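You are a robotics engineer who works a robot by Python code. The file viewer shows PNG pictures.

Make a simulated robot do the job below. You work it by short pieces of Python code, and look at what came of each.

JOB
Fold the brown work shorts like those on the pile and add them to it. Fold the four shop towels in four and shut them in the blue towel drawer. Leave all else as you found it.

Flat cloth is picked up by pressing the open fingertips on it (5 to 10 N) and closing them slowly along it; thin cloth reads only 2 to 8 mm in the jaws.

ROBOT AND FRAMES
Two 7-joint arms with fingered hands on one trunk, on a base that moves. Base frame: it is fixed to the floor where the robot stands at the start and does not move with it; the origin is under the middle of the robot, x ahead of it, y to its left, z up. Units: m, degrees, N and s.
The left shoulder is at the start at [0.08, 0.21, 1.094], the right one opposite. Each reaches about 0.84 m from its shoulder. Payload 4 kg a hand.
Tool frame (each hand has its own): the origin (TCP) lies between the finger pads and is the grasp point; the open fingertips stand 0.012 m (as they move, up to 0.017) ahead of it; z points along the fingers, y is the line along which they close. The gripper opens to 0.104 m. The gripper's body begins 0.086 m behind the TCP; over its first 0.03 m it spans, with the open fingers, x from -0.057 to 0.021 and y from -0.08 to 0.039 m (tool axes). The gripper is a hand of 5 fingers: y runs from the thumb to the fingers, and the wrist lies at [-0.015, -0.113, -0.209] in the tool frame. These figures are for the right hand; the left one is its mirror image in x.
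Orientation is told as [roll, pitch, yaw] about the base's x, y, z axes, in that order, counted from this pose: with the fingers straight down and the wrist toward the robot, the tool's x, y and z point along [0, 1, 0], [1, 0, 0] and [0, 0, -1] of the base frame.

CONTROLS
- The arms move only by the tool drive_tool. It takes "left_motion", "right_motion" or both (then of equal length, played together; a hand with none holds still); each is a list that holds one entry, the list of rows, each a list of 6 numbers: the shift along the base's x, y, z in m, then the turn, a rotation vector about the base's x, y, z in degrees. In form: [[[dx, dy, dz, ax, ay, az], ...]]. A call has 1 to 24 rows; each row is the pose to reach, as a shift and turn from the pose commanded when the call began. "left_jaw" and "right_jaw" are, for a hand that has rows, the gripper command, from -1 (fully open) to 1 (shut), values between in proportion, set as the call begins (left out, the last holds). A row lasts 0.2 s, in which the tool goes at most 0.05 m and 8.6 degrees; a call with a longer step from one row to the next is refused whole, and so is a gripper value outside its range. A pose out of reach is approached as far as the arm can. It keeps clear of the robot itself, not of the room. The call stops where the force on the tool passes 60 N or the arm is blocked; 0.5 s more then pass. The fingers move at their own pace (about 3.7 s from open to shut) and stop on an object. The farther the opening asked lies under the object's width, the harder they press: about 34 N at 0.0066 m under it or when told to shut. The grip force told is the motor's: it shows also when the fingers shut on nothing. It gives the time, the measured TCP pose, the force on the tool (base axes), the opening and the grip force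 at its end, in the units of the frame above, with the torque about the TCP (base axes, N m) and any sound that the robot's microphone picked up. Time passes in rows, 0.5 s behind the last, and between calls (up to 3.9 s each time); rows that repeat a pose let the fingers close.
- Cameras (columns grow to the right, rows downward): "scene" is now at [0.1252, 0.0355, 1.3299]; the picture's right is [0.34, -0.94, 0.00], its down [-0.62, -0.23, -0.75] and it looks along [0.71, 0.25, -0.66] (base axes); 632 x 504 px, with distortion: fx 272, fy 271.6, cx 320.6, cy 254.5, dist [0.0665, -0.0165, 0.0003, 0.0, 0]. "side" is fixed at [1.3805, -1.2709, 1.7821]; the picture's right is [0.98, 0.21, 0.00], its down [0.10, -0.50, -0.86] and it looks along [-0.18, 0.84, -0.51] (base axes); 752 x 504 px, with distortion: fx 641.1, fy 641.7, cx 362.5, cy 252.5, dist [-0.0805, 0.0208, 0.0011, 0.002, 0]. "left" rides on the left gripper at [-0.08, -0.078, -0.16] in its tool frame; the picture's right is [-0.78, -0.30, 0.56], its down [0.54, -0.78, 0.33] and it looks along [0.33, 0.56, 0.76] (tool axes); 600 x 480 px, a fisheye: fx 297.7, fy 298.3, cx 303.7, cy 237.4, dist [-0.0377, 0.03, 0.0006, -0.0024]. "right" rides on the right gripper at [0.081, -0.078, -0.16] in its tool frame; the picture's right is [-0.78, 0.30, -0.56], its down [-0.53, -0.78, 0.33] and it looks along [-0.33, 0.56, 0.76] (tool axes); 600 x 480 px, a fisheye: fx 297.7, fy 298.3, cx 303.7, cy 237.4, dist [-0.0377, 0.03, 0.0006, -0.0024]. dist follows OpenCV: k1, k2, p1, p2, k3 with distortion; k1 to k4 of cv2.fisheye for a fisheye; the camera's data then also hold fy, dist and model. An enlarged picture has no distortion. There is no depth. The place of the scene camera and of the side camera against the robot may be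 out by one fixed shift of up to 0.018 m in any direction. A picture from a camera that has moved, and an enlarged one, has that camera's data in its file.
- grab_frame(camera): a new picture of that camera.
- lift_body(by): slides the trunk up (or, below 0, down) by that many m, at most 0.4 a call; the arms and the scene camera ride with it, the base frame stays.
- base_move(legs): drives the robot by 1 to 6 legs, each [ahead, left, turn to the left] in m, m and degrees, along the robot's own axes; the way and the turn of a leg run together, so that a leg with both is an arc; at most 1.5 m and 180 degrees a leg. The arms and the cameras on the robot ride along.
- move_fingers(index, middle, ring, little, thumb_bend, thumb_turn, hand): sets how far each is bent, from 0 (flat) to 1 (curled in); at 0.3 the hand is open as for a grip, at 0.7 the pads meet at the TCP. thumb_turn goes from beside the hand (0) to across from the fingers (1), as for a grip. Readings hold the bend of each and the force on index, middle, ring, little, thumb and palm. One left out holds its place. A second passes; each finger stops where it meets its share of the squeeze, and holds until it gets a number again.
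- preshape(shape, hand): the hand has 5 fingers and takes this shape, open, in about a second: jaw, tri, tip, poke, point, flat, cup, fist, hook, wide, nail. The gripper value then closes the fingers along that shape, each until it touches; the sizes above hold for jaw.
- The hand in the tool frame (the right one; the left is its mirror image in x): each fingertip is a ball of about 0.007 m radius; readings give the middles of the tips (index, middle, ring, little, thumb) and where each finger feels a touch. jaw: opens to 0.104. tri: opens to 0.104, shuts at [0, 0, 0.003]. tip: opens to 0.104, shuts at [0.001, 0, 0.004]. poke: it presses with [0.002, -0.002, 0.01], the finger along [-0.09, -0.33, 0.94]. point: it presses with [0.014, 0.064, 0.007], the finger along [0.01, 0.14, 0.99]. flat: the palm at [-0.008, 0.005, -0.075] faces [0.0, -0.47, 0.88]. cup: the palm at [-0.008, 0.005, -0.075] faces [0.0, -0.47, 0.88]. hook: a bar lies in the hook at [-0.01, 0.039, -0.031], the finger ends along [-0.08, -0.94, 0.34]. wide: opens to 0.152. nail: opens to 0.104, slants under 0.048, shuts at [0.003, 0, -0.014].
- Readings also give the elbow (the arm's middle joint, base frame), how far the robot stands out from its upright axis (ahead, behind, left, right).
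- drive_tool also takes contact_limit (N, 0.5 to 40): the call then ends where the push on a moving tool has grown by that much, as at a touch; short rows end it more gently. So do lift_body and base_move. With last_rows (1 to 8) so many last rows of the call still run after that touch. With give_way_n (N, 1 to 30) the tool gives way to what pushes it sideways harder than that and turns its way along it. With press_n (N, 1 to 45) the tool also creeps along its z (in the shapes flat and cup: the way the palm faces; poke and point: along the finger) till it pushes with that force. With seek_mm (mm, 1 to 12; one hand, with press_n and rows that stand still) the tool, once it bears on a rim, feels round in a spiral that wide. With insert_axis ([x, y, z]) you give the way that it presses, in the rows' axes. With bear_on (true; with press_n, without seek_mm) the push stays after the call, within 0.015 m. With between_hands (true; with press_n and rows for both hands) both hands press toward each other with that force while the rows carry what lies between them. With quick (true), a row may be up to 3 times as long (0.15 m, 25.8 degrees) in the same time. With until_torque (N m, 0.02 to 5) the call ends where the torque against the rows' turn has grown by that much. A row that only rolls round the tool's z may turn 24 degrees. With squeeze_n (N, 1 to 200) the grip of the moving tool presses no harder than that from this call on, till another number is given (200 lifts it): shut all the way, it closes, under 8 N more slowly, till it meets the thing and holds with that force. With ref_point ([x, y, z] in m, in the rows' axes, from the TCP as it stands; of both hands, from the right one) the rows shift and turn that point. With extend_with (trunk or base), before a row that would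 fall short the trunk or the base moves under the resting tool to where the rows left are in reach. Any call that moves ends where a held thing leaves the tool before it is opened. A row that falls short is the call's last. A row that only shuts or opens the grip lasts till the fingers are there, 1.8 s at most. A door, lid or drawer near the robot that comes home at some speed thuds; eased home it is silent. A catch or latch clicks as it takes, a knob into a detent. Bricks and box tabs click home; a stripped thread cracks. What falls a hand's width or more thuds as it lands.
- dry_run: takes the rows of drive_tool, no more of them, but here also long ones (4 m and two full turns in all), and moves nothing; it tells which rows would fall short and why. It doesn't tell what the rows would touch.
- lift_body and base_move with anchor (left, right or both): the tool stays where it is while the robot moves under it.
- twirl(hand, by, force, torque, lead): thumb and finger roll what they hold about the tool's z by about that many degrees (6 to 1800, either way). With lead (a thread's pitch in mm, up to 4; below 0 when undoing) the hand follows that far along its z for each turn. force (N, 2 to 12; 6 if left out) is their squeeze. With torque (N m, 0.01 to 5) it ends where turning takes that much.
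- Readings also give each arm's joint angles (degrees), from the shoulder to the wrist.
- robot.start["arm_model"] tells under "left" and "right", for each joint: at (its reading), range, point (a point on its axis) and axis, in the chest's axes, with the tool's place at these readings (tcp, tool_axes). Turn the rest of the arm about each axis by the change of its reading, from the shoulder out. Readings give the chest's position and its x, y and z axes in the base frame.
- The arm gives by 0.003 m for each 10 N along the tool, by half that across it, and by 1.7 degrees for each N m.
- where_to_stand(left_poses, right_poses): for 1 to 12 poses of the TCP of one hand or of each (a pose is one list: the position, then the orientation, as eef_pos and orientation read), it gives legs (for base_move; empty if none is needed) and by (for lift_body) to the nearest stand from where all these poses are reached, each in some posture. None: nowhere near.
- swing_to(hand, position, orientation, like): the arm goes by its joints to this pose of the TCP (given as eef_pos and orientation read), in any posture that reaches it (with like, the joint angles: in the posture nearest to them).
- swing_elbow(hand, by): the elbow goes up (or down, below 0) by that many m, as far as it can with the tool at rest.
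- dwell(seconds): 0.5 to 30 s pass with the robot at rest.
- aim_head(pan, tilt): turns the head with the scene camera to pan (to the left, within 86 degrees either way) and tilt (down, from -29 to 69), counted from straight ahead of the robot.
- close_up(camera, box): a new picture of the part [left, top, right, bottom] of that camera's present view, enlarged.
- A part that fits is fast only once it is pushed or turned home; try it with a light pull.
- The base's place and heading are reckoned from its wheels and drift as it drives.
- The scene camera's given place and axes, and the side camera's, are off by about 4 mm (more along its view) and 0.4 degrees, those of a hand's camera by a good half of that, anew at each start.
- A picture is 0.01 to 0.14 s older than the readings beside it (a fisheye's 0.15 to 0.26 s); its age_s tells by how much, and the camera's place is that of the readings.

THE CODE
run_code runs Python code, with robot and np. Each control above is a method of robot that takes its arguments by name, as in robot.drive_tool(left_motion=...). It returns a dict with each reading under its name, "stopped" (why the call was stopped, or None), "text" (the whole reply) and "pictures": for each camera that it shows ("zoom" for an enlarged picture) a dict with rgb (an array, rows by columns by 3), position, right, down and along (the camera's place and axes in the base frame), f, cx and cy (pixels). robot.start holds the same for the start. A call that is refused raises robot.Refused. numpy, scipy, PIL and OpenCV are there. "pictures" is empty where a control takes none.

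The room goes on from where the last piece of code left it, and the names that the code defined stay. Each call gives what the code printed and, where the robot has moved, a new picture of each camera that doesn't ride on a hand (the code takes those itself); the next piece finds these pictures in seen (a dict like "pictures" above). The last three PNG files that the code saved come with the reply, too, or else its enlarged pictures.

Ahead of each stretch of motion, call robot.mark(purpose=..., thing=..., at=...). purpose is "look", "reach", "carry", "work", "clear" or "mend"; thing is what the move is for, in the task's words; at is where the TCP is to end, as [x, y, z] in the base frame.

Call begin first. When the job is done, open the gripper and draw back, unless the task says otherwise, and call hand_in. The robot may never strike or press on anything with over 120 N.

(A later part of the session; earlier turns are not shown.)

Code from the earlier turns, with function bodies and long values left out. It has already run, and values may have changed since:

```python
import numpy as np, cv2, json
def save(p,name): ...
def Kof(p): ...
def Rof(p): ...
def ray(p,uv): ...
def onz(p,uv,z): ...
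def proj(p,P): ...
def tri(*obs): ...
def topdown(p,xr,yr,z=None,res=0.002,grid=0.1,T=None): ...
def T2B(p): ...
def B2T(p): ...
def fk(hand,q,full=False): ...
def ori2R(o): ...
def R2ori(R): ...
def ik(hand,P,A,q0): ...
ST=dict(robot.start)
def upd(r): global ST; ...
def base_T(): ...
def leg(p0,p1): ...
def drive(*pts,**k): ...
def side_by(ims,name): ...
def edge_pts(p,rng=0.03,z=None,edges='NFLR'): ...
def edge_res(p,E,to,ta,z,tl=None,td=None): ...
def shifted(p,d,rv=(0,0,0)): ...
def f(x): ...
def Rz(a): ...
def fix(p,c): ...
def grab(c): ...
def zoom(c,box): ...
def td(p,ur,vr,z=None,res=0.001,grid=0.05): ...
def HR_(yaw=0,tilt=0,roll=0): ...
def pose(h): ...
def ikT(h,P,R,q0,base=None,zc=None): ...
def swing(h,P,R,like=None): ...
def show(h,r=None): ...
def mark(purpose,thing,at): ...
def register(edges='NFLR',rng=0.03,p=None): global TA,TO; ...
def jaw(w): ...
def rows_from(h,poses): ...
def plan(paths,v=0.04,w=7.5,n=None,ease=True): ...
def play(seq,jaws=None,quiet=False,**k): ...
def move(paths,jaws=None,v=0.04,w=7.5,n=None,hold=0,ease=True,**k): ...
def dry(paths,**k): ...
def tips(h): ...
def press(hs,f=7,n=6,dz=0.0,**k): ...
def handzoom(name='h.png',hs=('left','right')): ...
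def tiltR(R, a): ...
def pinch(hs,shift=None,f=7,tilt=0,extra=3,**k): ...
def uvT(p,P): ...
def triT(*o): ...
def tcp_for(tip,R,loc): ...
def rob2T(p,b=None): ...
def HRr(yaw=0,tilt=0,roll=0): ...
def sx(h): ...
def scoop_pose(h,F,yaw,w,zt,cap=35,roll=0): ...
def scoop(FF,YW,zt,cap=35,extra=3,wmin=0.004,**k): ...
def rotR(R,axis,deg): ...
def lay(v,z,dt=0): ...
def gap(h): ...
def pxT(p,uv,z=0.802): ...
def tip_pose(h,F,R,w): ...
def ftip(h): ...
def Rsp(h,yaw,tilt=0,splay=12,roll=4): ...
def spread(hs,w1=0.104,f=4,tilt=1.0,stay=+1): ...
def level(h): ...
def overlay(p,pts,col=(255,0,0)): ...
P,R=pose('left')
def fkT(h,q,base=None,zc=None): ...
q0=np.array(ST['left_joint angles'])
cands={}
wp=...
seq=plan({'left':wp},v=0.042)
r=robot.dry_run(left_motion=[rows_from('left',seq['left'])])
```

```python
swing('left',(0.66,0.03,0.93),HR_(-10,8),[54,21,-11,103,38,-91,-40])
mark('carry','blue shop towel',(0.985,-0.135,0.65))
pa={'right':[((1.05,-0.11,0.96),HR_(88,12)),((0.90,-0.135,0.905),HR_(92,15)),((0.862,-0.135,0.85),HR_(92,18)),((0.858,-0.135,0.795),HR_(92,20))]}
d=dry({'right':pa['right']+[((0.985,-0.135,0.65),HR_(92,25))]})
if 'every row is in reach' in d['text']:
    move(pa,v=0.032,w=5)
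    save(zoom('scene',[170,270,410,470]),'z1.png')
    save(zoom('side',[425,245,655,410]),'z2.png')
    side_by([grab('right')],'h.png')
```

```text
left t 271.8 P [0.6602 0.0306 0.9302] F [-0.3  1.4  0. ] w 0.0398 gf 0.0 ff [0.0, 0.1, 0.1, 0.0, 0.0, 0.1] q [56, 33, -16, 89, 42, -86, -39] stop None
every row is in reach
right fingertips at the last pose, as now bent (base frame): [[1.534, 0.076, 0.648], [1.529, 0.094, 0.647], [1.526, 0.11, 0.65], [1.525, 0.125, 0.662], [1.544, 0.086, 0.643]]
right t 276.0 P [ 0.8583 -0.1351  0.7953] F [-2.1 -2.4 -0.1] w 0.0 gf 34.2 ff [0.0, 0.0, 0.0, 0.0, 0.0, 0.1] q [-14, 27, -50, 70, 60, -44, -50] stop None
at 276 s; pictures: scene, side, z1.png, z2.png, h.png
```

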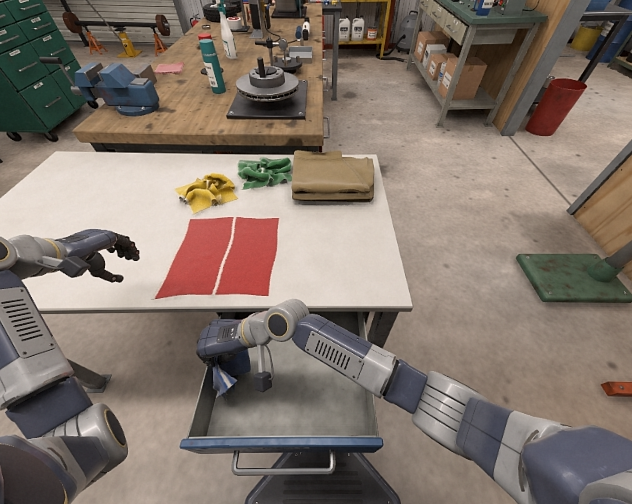

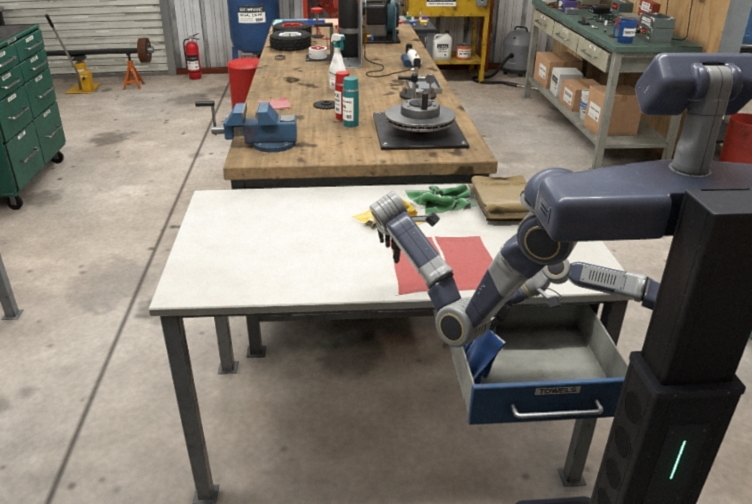

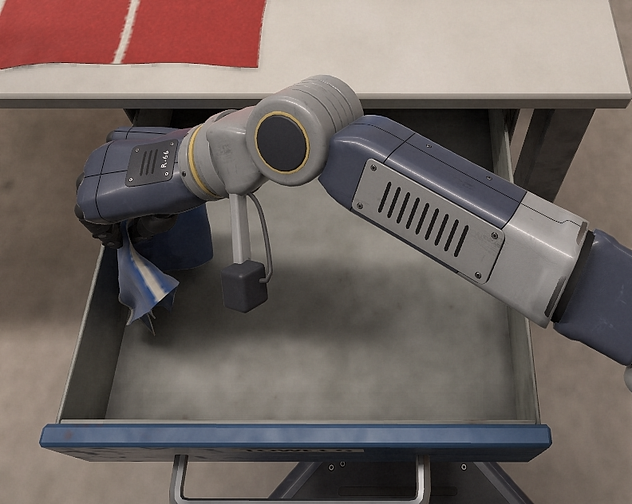

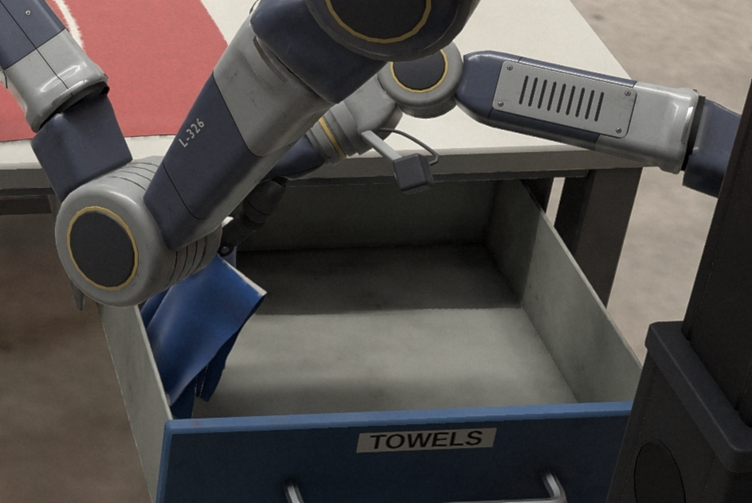

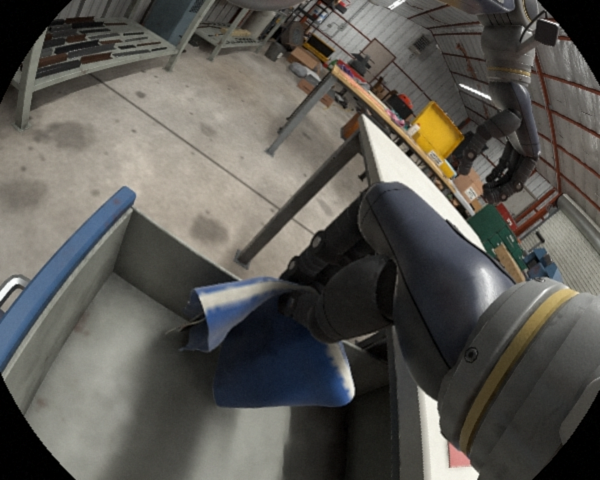

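```python
pr=grab('right');zd=zoom('scene',[170,270,410,470]);ze=zoom('side',[425,245,655,410])
print('flare',triT((pr,(215,403)),(zd,(213,263))))
print('low corner',triT((pr,(166,333)),(zd,(155,337))))
print('ridge far',triT((pr,(353,398)),(zd,(205,205))))
for z in (0.62,0.63,0.64): print(z,pxT(pr,(114,272),z),pxT(pr,(30,410),z),pxT(ze,(487,243),z))
print(pxT(pr,(133,207),0.735))
```

```text
flare (array([ 0.9189, -0.1305,  0.6977]), array([0.002, 0.002]))
low corner (array([ 0.8642, -0.1862,  0.6589]), array([0.0012, 0.0012]))
ridge far (array([ 0.9387, -0.1221,  0.8335]), array([0.0005, 0.0005]))
0.62 [ 0.8166 -0.2658  0.62  ] [ 0.9908 -0.2645  0.62  ] [1.2211 0.0955 0.62  ]
0.63 [ 0.8224 -0.2639  0.63  ] [ 0.9907 -0.2627  0.63  ] [1.2148 0.0826 0.63  ]
0.64 [ 0.8281 -0.2621  0.64  ] [ 0.9906 -0.2609  0.64  ] [1.2084 0.0698 0.64  ]
[ 0.8228 -0.2665  0.735 ]
at 276 s; pictures: 324_zoom.png, 325_zoom.png
```

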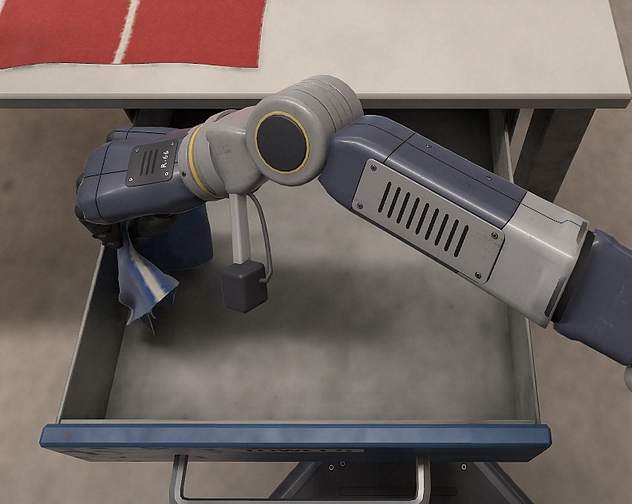

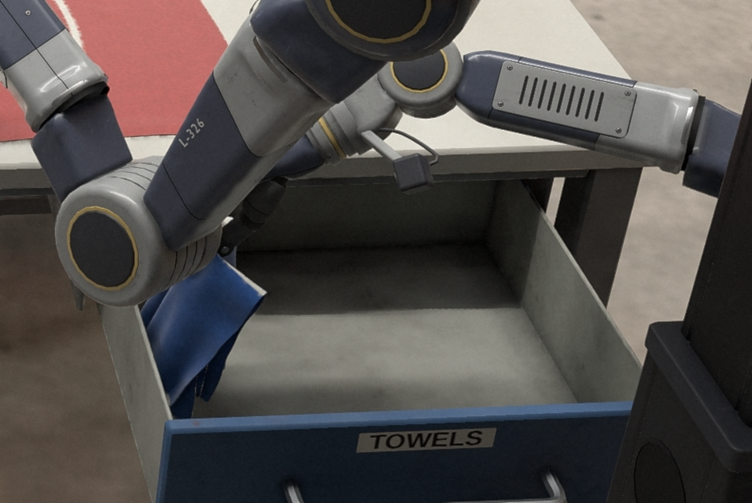

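```python
pa={'right':[((0.872,-0.135,0.785),HR_(92,42)),((0.895,-0.135,0.752),HR_(92,55))]}
d=dry(pa)
if 'every row is in reach' in d['text']:
    move(pa,v=0.02,w=6)
    zd=zoom('scene',[180,290,340,440]);save(zd,'z1.png')
    save(zoom('side',[435,290,575,410]),'z2.png')
    pr=grab('right');side_by([pr],'h.png')
```

```text
every row is in reach
right fingertips at the last pose, as now bent (base frame): [[1.447, 0.05, 0.751], [1.442, 0.067, 0.75], [1.44, 0.084, 0.752], [1.443, 0.101, 0.761], [1.453, 0.058, 0.741]]
right t 278.3 P [ 0.8957 -0.1353  0.7523] F [-0.4 -1.8 -2.2] w 0.0 gf 33.8 ff [0.1, 0.1, 0.1, 0.0, 0.0, 0.0] q [-16, 18, -30, 42, 124, -60, -129] stop None
at 279 s; pictures: scene, side, z1.png, z2.png, h.png
```

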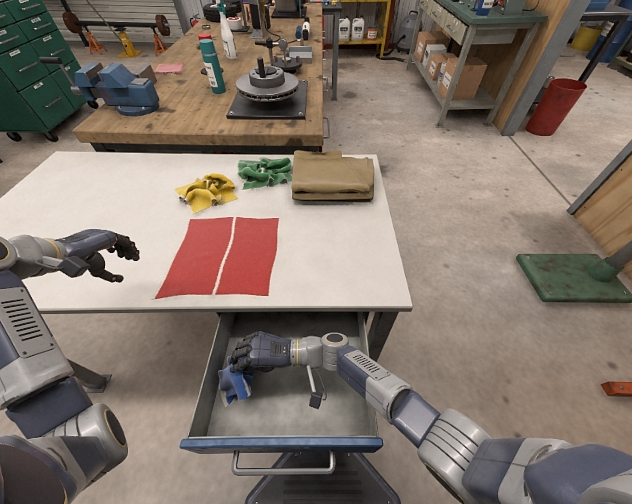

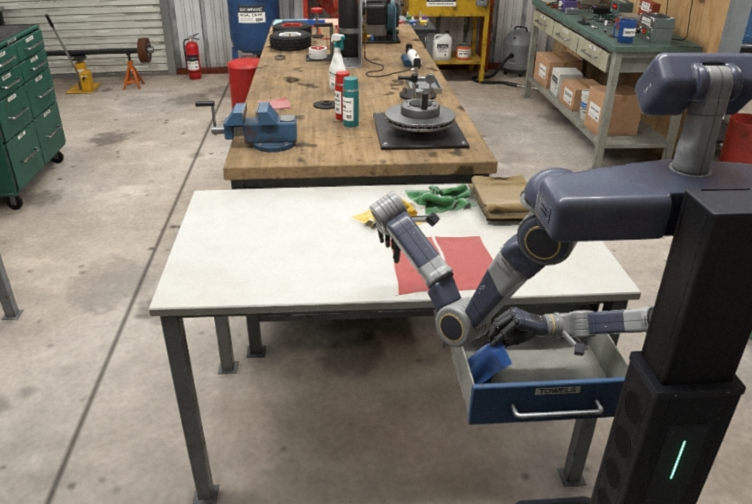

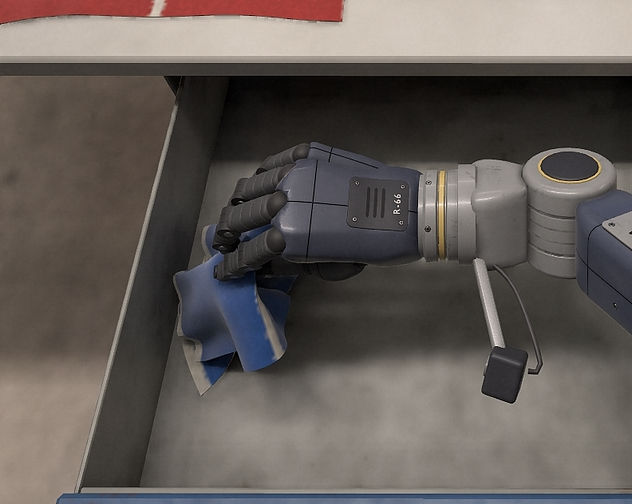

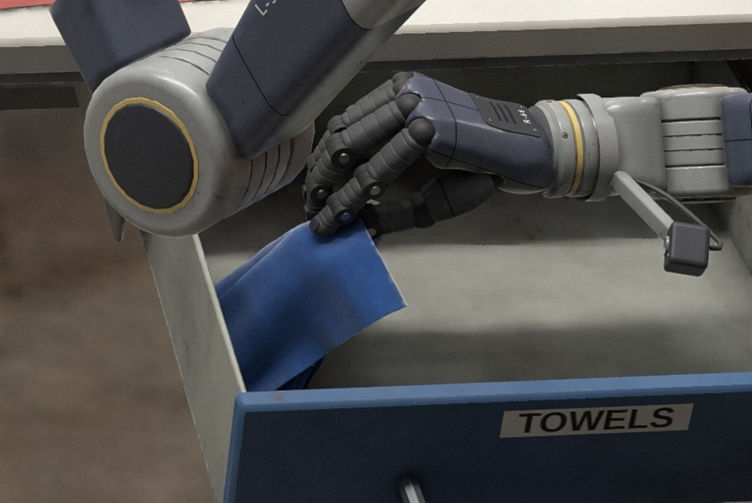

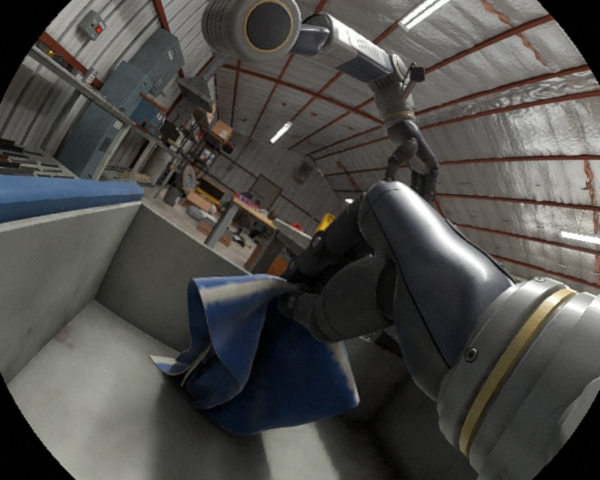

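```python
pa={'right':[((0.93,-0.135,0.712),HR_(92,47)),((0.968,-0.135,0.675),HR_(92,35)),((0.995,-0.135,0.652),HR_(92,25))]}
d=dry(pa)
if 'every row is in reach' in d['text']:
    move(pa,v=0.016,w=4)
    zd=zoom('scene',[190,300,350,440]);save(zd,'z1.png')
    pr=grab('right');side_by([pr],'h.png')
```

```text
every row is in reach
right fingertips at the last pose, as now bent (base frame): [[1.543, 0.079, 0.649], [1.539, 0.097, 0.648], [1.535, 0.113, 0.652], [1.533, 0.128, 0.664], [1.552, 0.089, 0.644]]
right t 281.1 P [ 0.9952 -0.1351  0.6526] F [-0.5 -1.7 -0.4] w 0.0 gf 34.0 ff [0.0, 0.0, 0.0, 0.0, 0.0, 0.0] q [2, 10, -36, 54, 81, -54, -106] stop None
at 281 s; pictures: scene, side, z1.png, h.png
```

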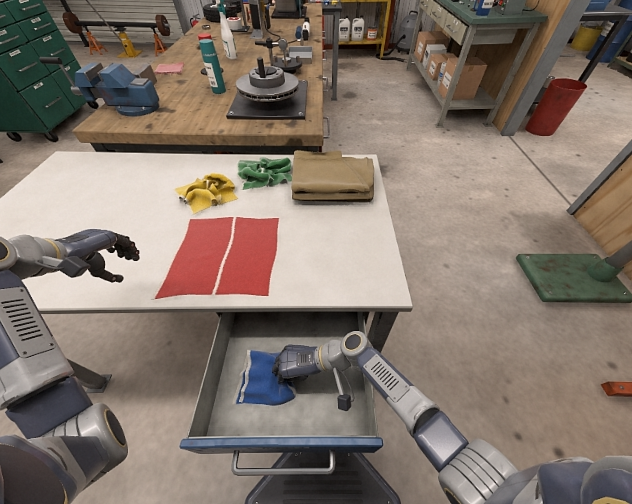

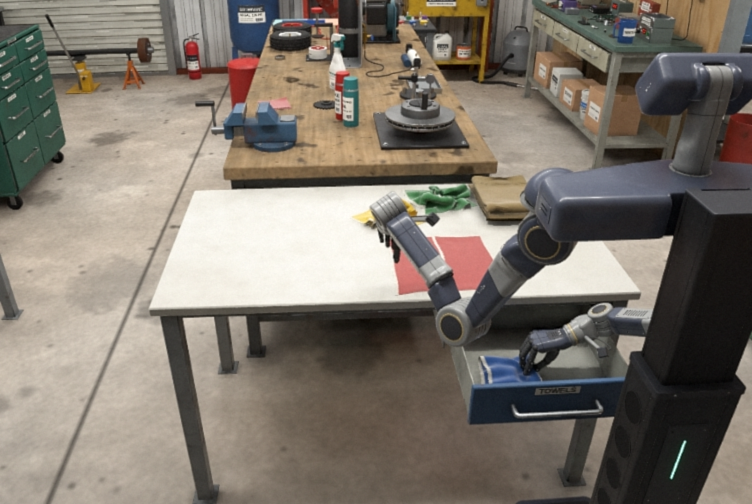

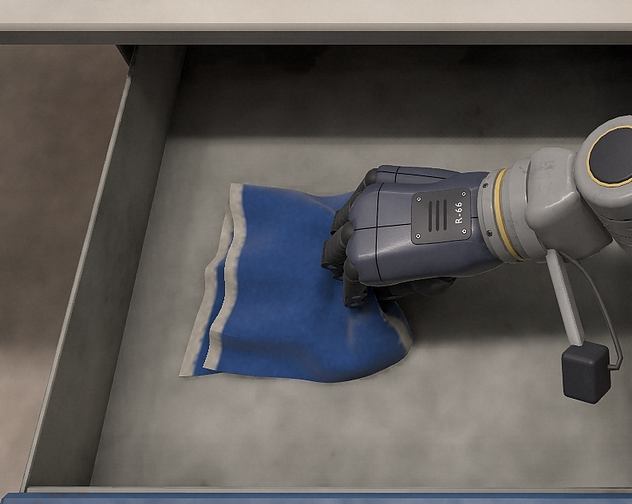

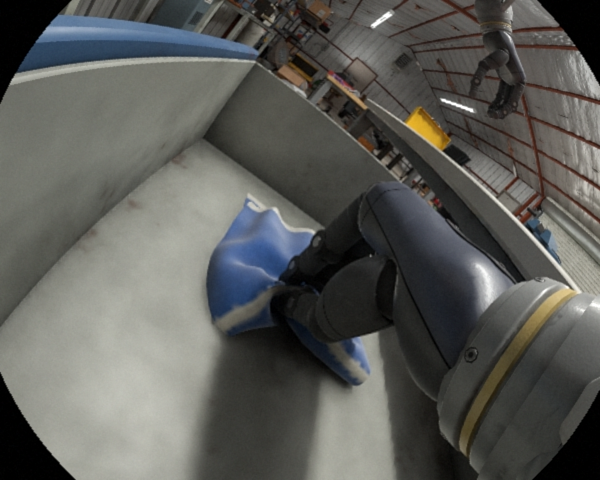

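```python
def unscoop(hs,w1=0.05,dt=-20,dz=0.0,quiet=False):
    seq={};n=int(np.ceil(w1/0.0056))
    for h in hs:
        P,R=pose(h);L=[]
        for i in range(n):
            w=min(w1,0.0056*(i+1));a=min(1,(i+1)/(n-2));Ri=tiltR(R,dt*a)
            F=P+R@[0,0.0075,0.004]+[0,0,dz*a]
            L.append((F-Ri@[0,0.0075+w/2,0.004],Ri))
        seq[h]=L
    return play(seq,{h:w1 for h in hs},quiet=quiet)
mark('clear','blue shop towel',(1.05,-0.13,0.78))
unscoop(['right'],0.05,-20,-0.003)
P,R=pose('right')
move({'right':[(P+[0.015,0,0.04],None),(P+[0.06,0,0.13],HR_(75,5))]},v=0.03)
zd=zoom('scene',[205,320,335,430]);save(zd,'z1.png')
save(zoom('side',[455,325,575,405]),'z2.png')
pr=grab('right');side_by([pr,td(zd,(0.82,1.15),(-0.27,0.02),z=0.636,res=0.0006)],'h.png')
```

```text
right t 283.4 P [ 1.0191 -0.1341  0.6501] F [-0.9 -0.9 -1.3] w 0.0507 gf 0.0 ff [0.0, 0.0, 0.0, 0.1, 0.1, 0.1] q [6, 11, -46, 65, 51, -54, -75] stop None
right t 285.1 P [ 1.0797 -0.1344  0.7797] F [-1.7 -0.7 -0.6] w 0.0507 gf 0.1 ff [0.0, 0.0, 0.0, 0.0, 0.0, 0.0] q [17, -4, -38, 102, 32, -74, -57] stop None
at 285 s; pictures: scene, side, z1.png, z2.png, h.png
```

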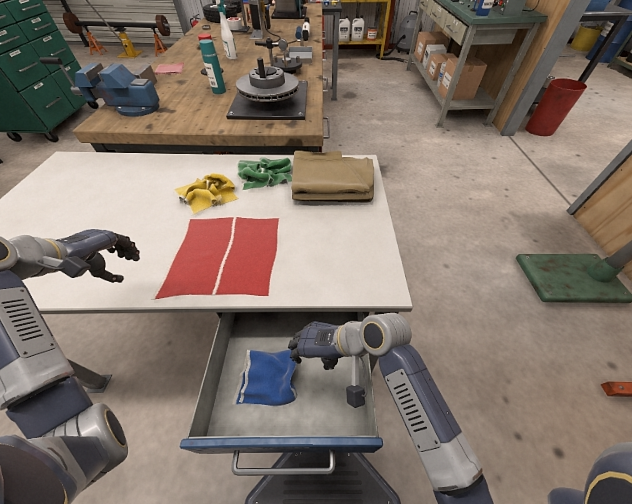

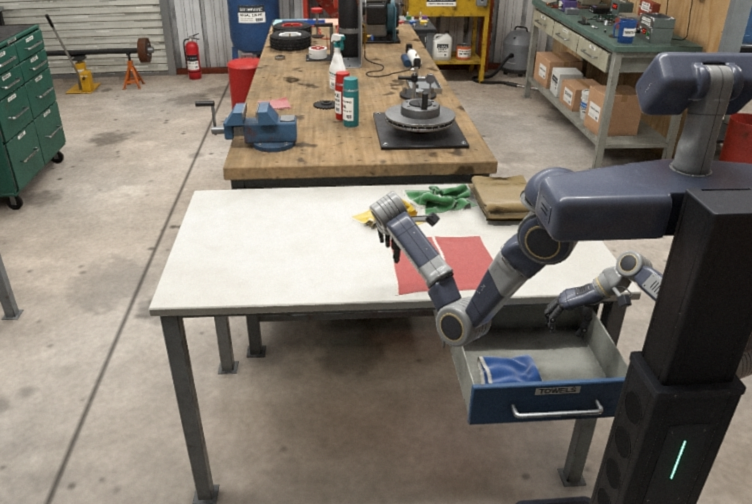

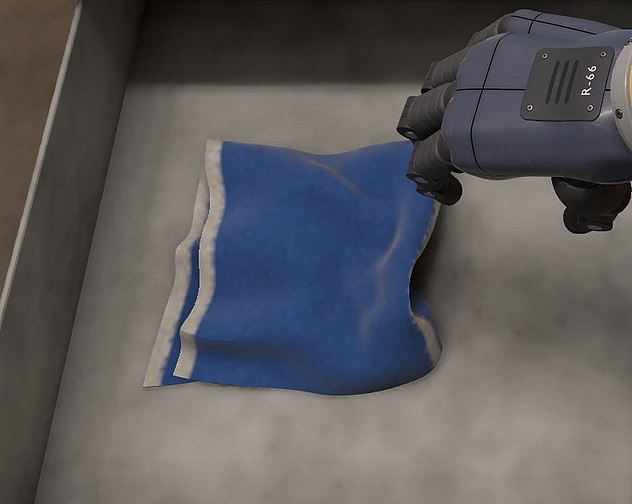

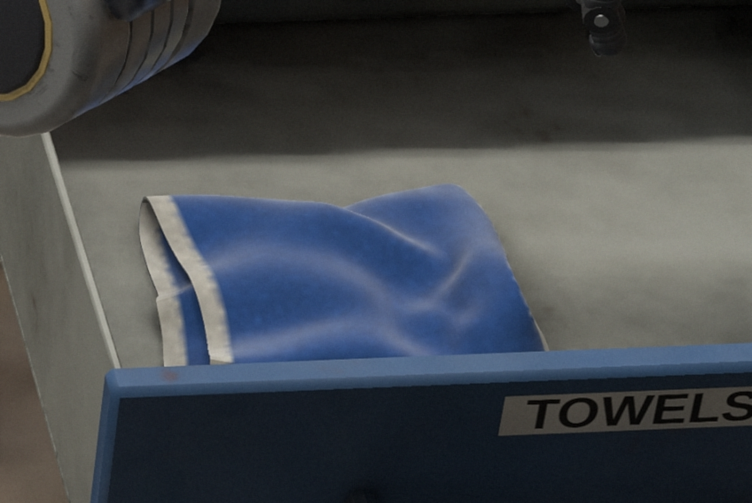

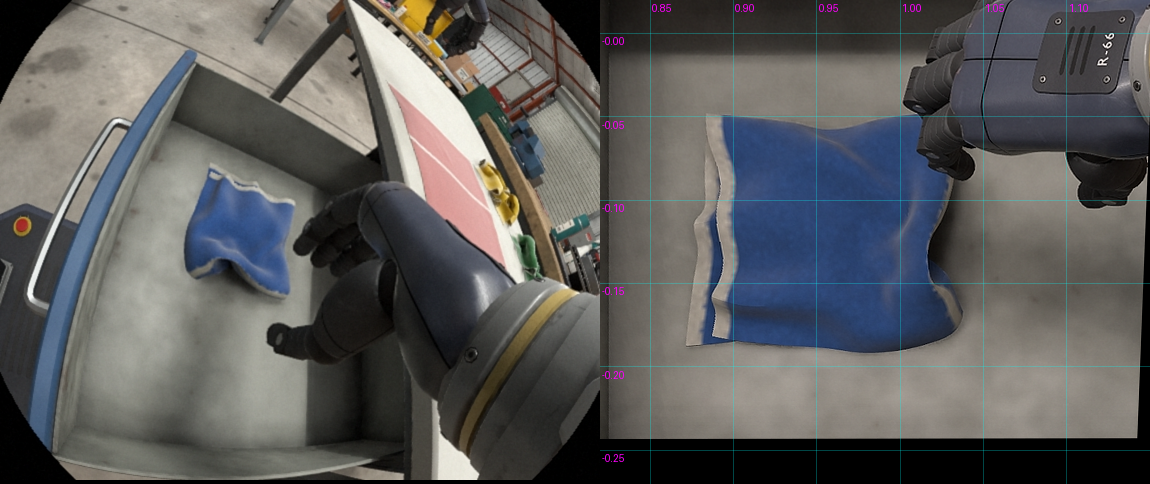

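```python
zr=zoom('right',[165,150,315,310]);save(zr,'z1.png')
zd=zoom('scene',[228,340,308,415]);save(zd,'z2.png')
ze=zoom('side',[470,345,550,395]);save(ze,'z3.png')
```

```text
at 285 s; pictures: z1.png, z2.png, z3.png
```

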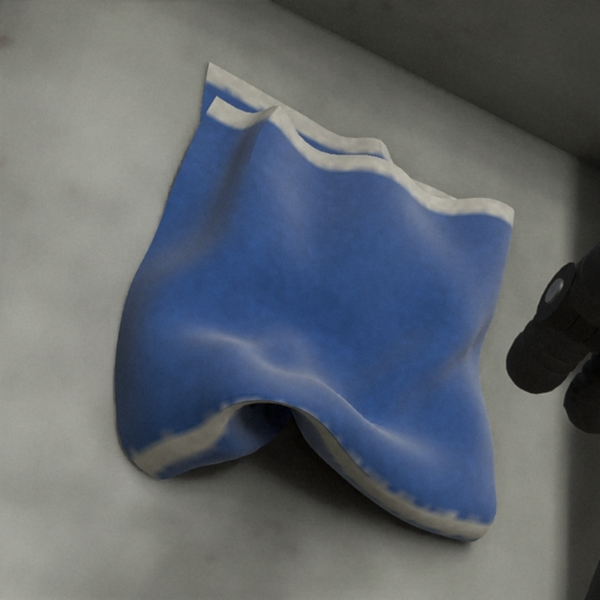

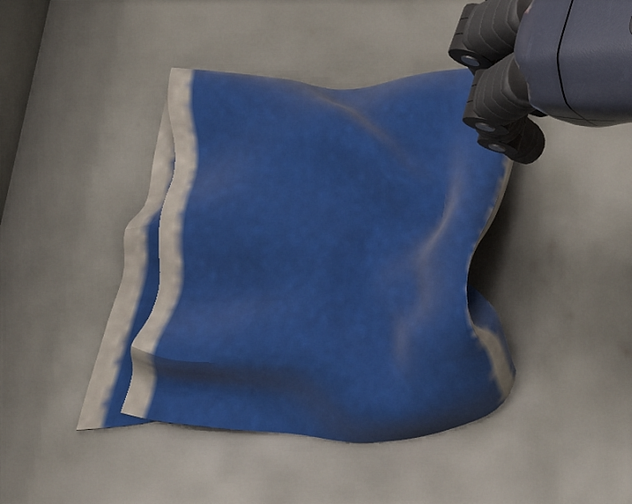

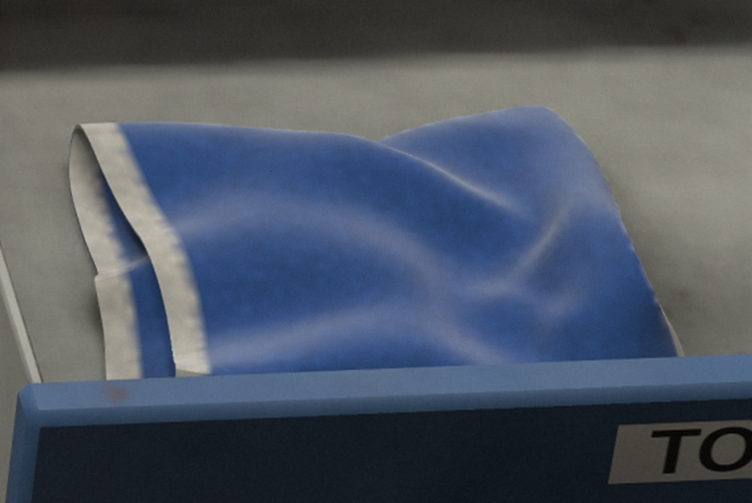

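```python
ZD=0.630
P=np.array([0.925,-0.122,ZD+0.0165]);R=HR_(88,2.5)
pa={'right':[(P+[0.04,0,0.07],HR_(85,2.5)),(P+[0.003,0,0.025],R),(P,R)]}
d=dry(pa)
mark('mend','blue shop towel',P)
move(pa,{'right':0.044},v=0.03,w=7)
press(['right'],6,n=4)
print(tips('right'),level('right'))
a=zoom('right',[160,170,410,390])
pinch(['right'],-0.3,f=6,extra=2)
print(gap('right'),tips('right'))
side_by([a,zoom('right',[160,170,410,390])],'h.png')
save(zoom('scene',[205,320,335,430]),'z1.png')
```

```text
every row is in reach
right fingertips at the last pose, as now bent (base frame): [[1.442, 0.065, 0.644], [1.438, 0.082, 0.644], [1.435, 0.097, 0.648], [1.428, 0.111, 0.66], [1.504, 0.088, 0.642]]
right t 287.5 P [ 0.9243 -0.1215  0.6464] F [-0.6 -1.  -0.3] w 0.0447 gf 0.0 ff [0.0, 0.0, 0.0, 0.0, 0.0, 0.0] q [-18, 26, -49, 50, 53, -39, -52] stop None
right t 288.5 P [ 0.9237 -0.1215  0.6406] F [-1.1 -1.2  5.5] w 0.0447 gf 0.0 ff [0.0, 0.1, 0.0, 0.1, 0.0, 0.0] q [-19, 27, -48, 48, 55, -38, -53] stop None
[[ 0.8949 -0.1262  0.6382]
 [ 0.895  -0.1097  0.6376]
 [ 0.895  -0.0934  0.6416]
 [ 0.8945 -0.0781  0.6541]
 [ 0.9535 -0.1233  0.6373]] -0.29396186475410624
right t 292.9 P [ 0.9289 -0.1207  0.6412] F [-1.7  0.3  6.5] w 0.0 gf 33.9 ff [0.0, 0.0, 0.0, 0.1, 0.0, 0.0] q [-17, 26, -48, 49, 54, -38, -54] stop None
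(0.0158, 0.0153) [[ 0.9256 -0.127   0.6373]
 [ 0.9267 -0.1099  0.636 ]
 [ 0.932  -0.0931  0.6423]
 [ 0.9293 -0.0787  0.6537]
 [ 0.9418 -0.1199  0.638 ]]
at 293 s; pictures: scene, side, h.png, z1.png
```

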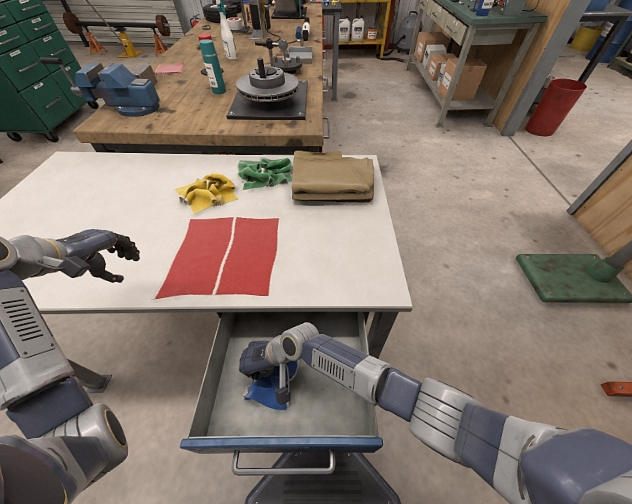

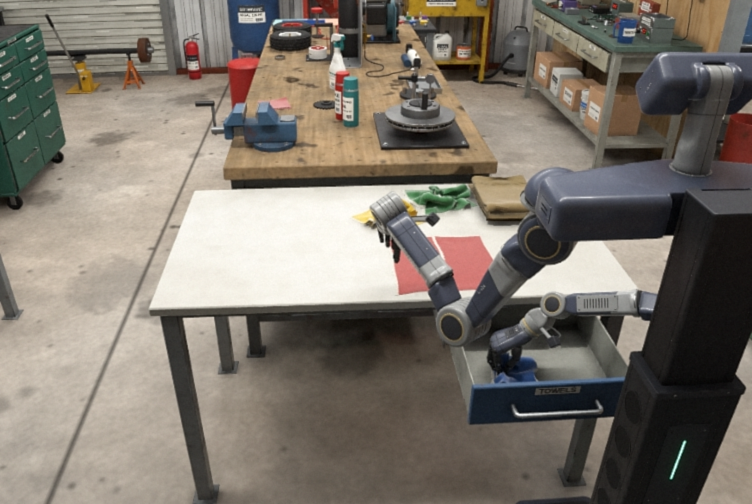

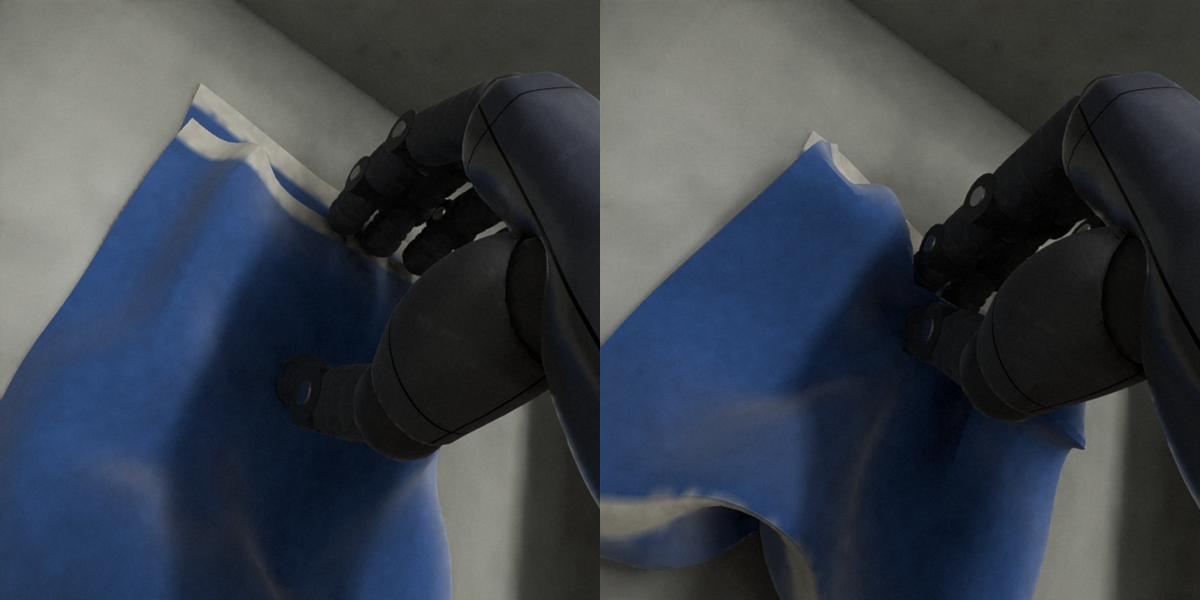

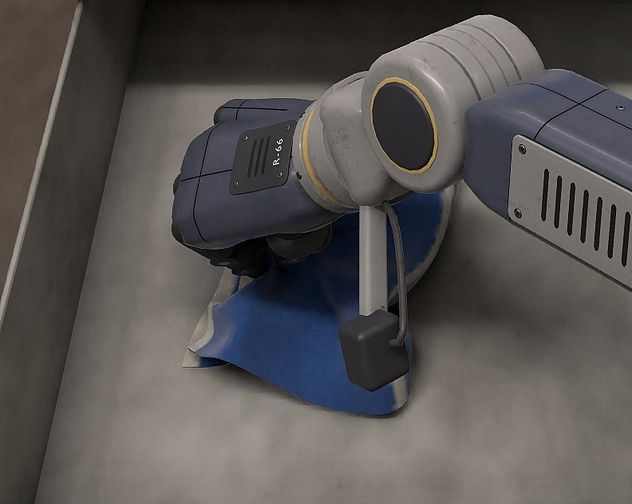

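```python
mark('mend','blue shop towel',(1.05,-0.12,0.745))
move({'right':[((0.945,-0.121,0.69),HR_(88,4)),((1.0,-0.121,0.735),HR_(88,8)),((1.05,-0.121,0.745),HR_(88,10))]},v=0.022)
print(gap('right'))
zd=zoom('scene',[215,320,345,430]);save(zd,'z1.png')
save(zoom('side',[465,315,585,405]),'z2.png')
side_by([grab('right')],'h.png')
```

```text
right t 296.0 P [ 1.0514 -0.1214  0.7403] F [-1.2 -2.7  0.2] w 0.0 gf 34.0 ff [0.0, 0.0, 0.0, 0.0, 0.1, 0.0] q [15, 5, -40, 85, 47, -70, -72] stop None
(0.0161, 0.0158)
at 297 s; pictures: scene, side, z1.png, z2.png, h.png
```

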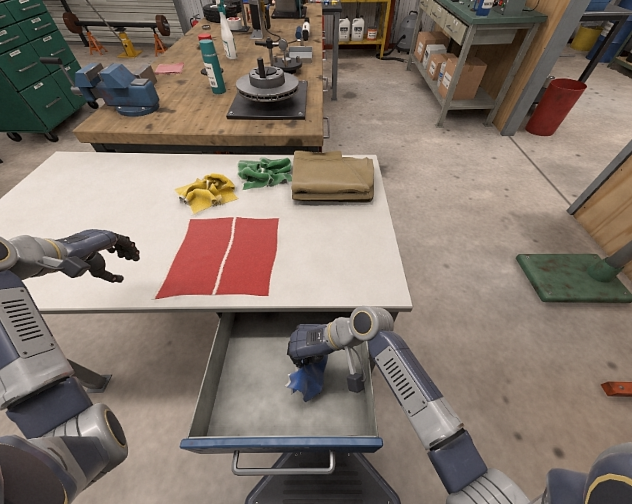

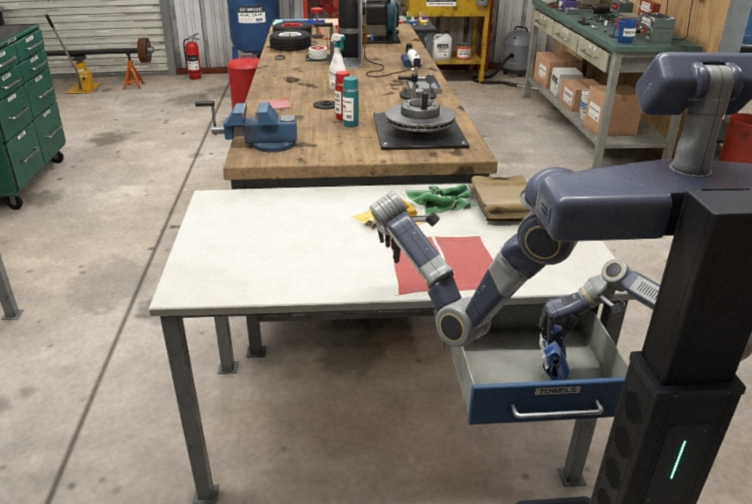

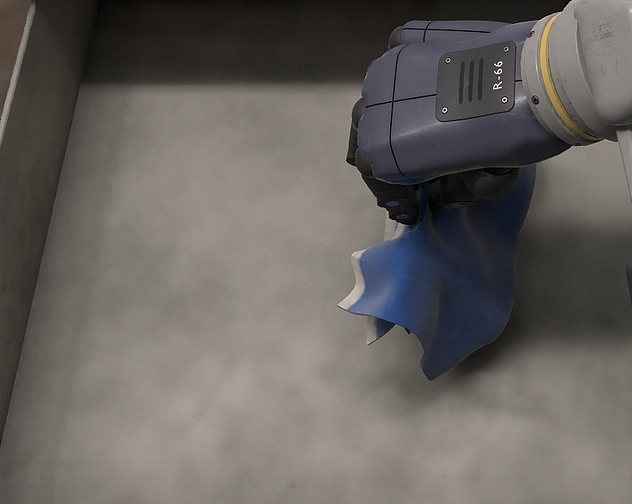

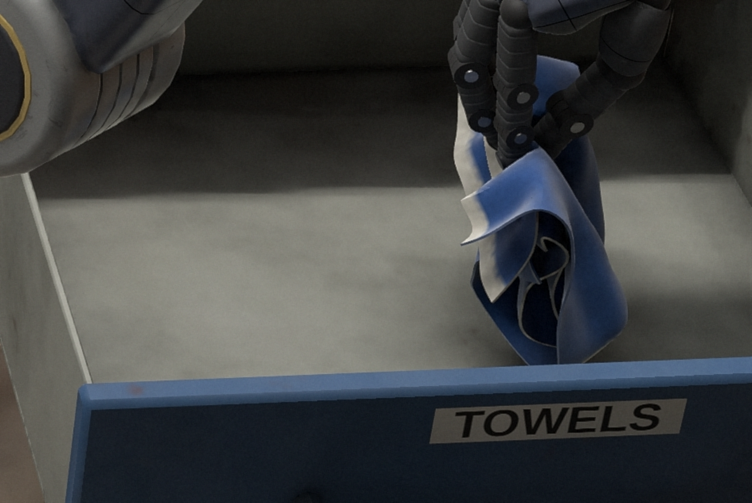

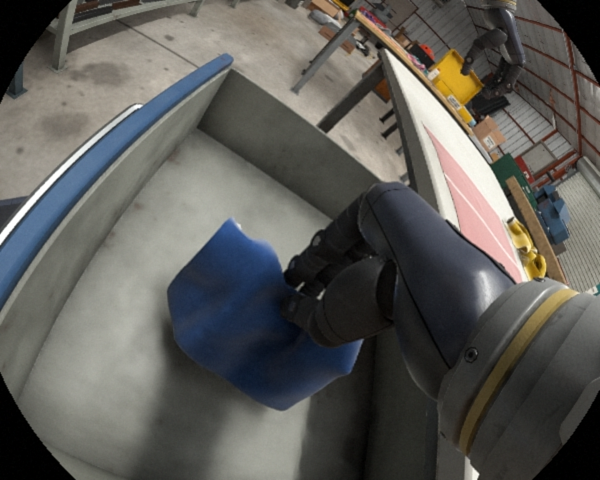

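```python
mark('mend','blue shop towel',(1.08,0.10,1.0))
pa={'right':[((1.06,-0.12,0.86),HR_(88,12)),((1.07,-0.04,0.98),HR_(85,16)),((1.08,0.10,1.01),HR_(80,20))],
    'left':[((0.72,0.02,0.95),HR_(-20,18)),((0.80,0.0,0.99),HR_(-35,32)),((0.88,-0.02,1.03),HR_(-52,45))]}
d=dry(pa)
if 'every row is in reach' in d['text']:
    move(pa,{'left':0.034},v=0.04,w=7)
    ps=grab('scene');c=uvT(ps,pose('right')[0]-[0,0.02,0.05])
    zd=zoom('scene',[c[0]-55,c[1]-45,c[0]+55,c[1]+45])
    pl=grab('left');c=uvT(pl,pose('right')[0]-[0,0.02,0.05]);zl=zoom('left',[max(0,c[0]-90),max(0,c[1]-90),min(600,c[0]+90),c[1]+90])
    pe=grab('side');c=uvT(pe,pose('right')[0]-[0,0.02,0.05]);ze=zoom('side',[c[0]-65,c[1]-50,c[0]+65,c[1]+50])
    side_by([zd,zl],'z1.png');side_by([ze,pl],'z2.png')
```

```text
every row is in reach
left fingertips at the last pose, as now bent (base frame): [[1.418, 0.178, 1.046], [1.404, 0.188, 1.046], [1.39, 0.195, 1.05], [1.373, 0.199, 1.06], [1.39, 0.149, 1.008]]
right fingertips at the last pose, as now bent (base frame): [[1.554, 0.329, 1.008], [1.551, 0.346, 1.006], [1.556, 0.363, 1.011], [1.554, 0.378, 1.023], [1.569, 0.338, 1.004]]
right t 299.5 P [1.0794 0.1004 1.0104] F [ 0.2 -0.8 -0.6] w 0.0 gf 33.9 ff [0.0, 0.0, 0.0, 0.1, 0.0, 0.0] q [8, 53, -26, 68, 70, -82, -52] stop None
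left t 299.5 P [ 0.8802 -0.0204  1.0306] F [-1.1  1.1 -0.5] w 0.032 gf 0.1 ff [0.1, 0.0, 0.1, 0.0, 0.0, 0.0] q [50, 18, -12, 105, 87, -93, -58] stop None
at 300 s; pictures: scene, side, z1.png, z2.png
```

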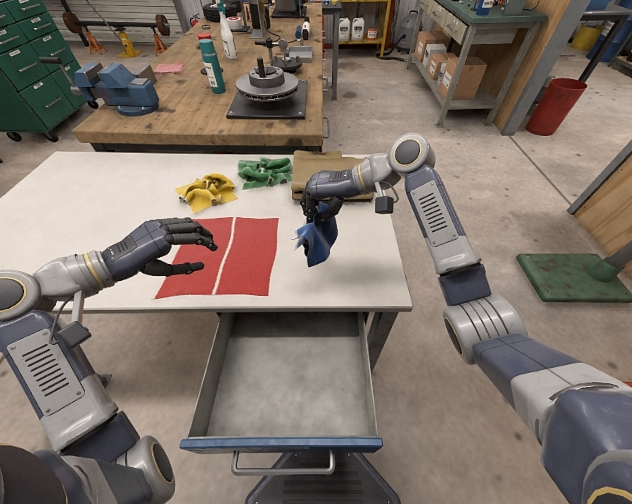

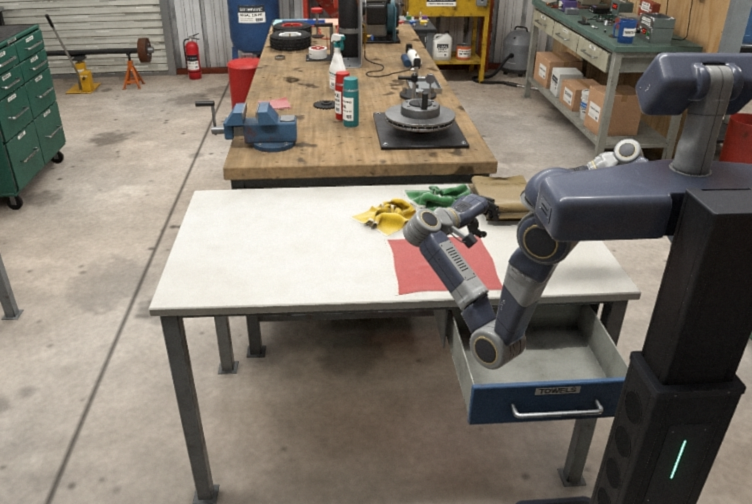

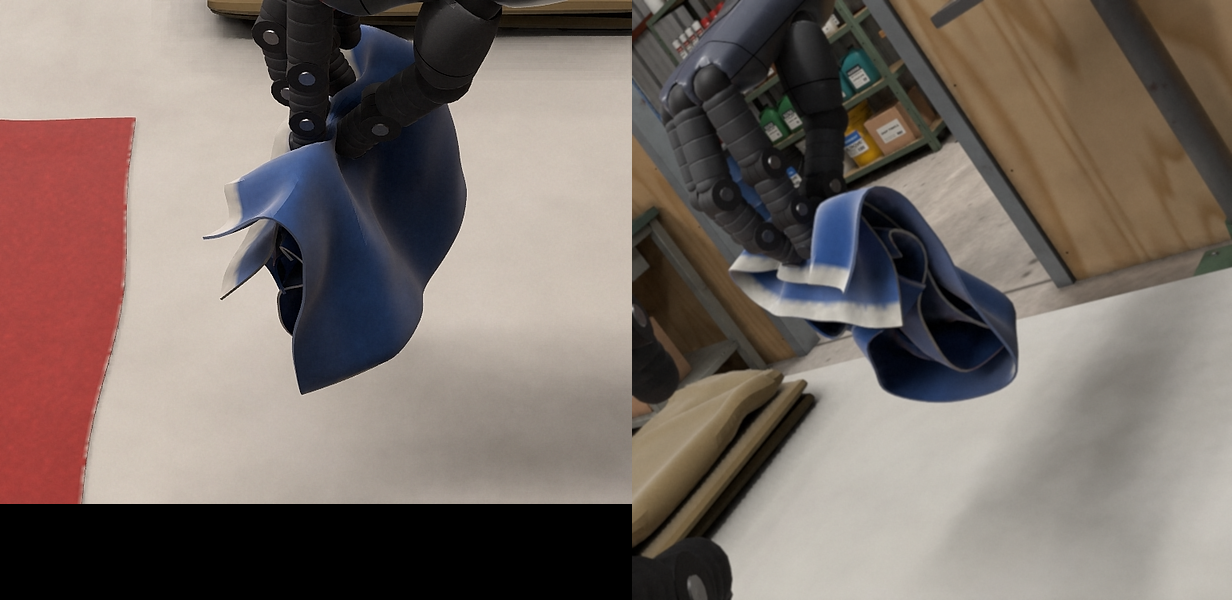

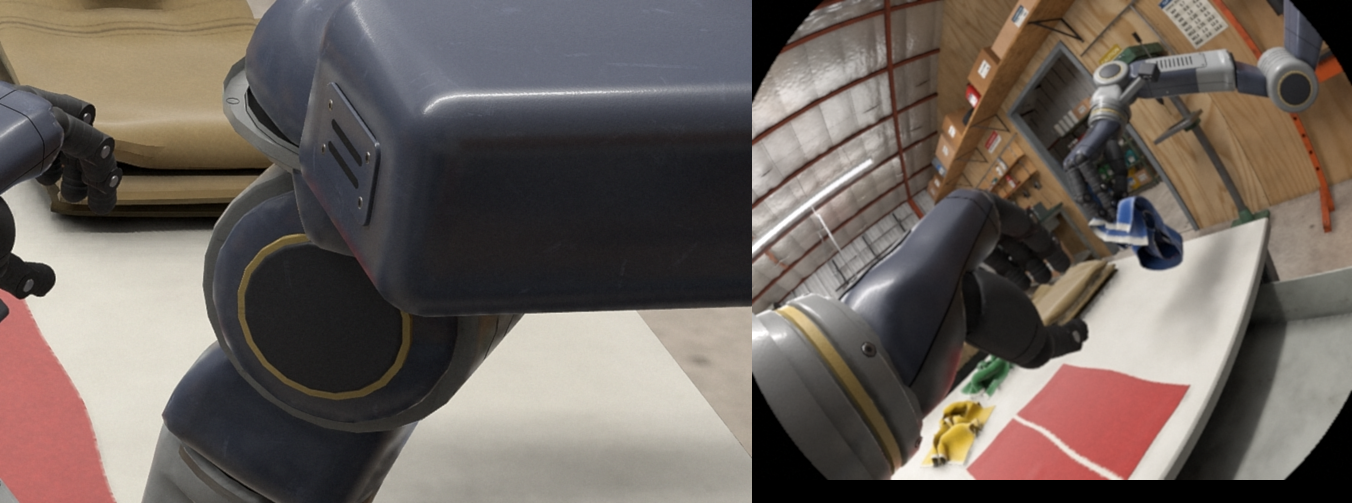

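```python
c1=triT((zd,(203,238)),(zl,(211,293)));c2=triT((zd,(221,299)),(zl,(270,326)))
print(c1,c2)
print('kink',triT((zd,(224,186)),(zl,(178,265))),'curl',triT((zd,(262,217)),(zl,(233,190))),'edge',triT((zd,(238,230)),(zl,(220,262))))
print(tips('right'))
```

```text
(array([1.0357, 0.0599, 0.9915]), array([0.0012, 0.0012])) (array([1.0415, 0.0495, 0.9665]), array([0.0013, 0.0013]))
kink (array([1.0441, 0.0747, 1.0056]), array([0.0011, 0.0011])) curl (array([1.0617, 0.042 , 1.0212]), array([0.0019, 0.0019])) edge (array([1.0498, 0.0588, 0.9977]), array([0.0008, 0.0008]))
[[1.0743 0.0947 1.0076]
 [1.077  0.1124 1.0055]
 [1.086  0.1262 1.0108]
 [1.0891 0.1414 1.0225]
 [1.0913 0.0991 1.0042]]
at 300 s; pictures: none, as the robot has not moved
```

```python
Rg=HR_(-62,86);G=np.array([1.046,0.057,0.998])
pa={'left':[(G-Rg[:,2]*0.07+[0,0,0.002],HR_(-60,78)),(G-Rg[:,2]*0.03,Rg),(G,Rg)]}
d=dry(pa)
if 'every row is in reach' in d['text']:
    mark('mend','blue shop towel',G)
    move(pa,{'left':0.024},v=0.025,w=6)
    print(tips('left'))
    ps=grab('scene');c=uvT(ps,G)
    zd=zoom('scene',[c[0]-50,c[1]-40,c[0]+50,c[1]+40])
    side_by([zd,zoom('left',[240,210,400,370])],'z1.png')
```

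```text
every row is in reach
left fingertips at the last pose, as now bent (base frame): [[1.545, 0.285, 1.021], [1.533, 0.298, 1.021], [1.519, 0.306, 1.022], [1.499, 0.309, 1.025], [1.538, 0.287, 0.972]]
left t 303.3 P [1.0452 0.0575 0.998 ] F [ 0.7  1.3 -2.4] w 0.0237 gf 0.0 ff [0.1, 0.1, 0.0, 0.1, 0.0, 0.1] q [21, 16, -19, 68, 133, -74, -110] stop None
[[1.0524 0.0545 1.0165]
 [1.0448 0.0701 1.0171]
 [1.0338 0.0825 1.0175]
 [1.0156 0.0903 1.0211]
 [1.0465 0.058  0.9773]]
at 303 s; pictures: scene, side, z1.png
```

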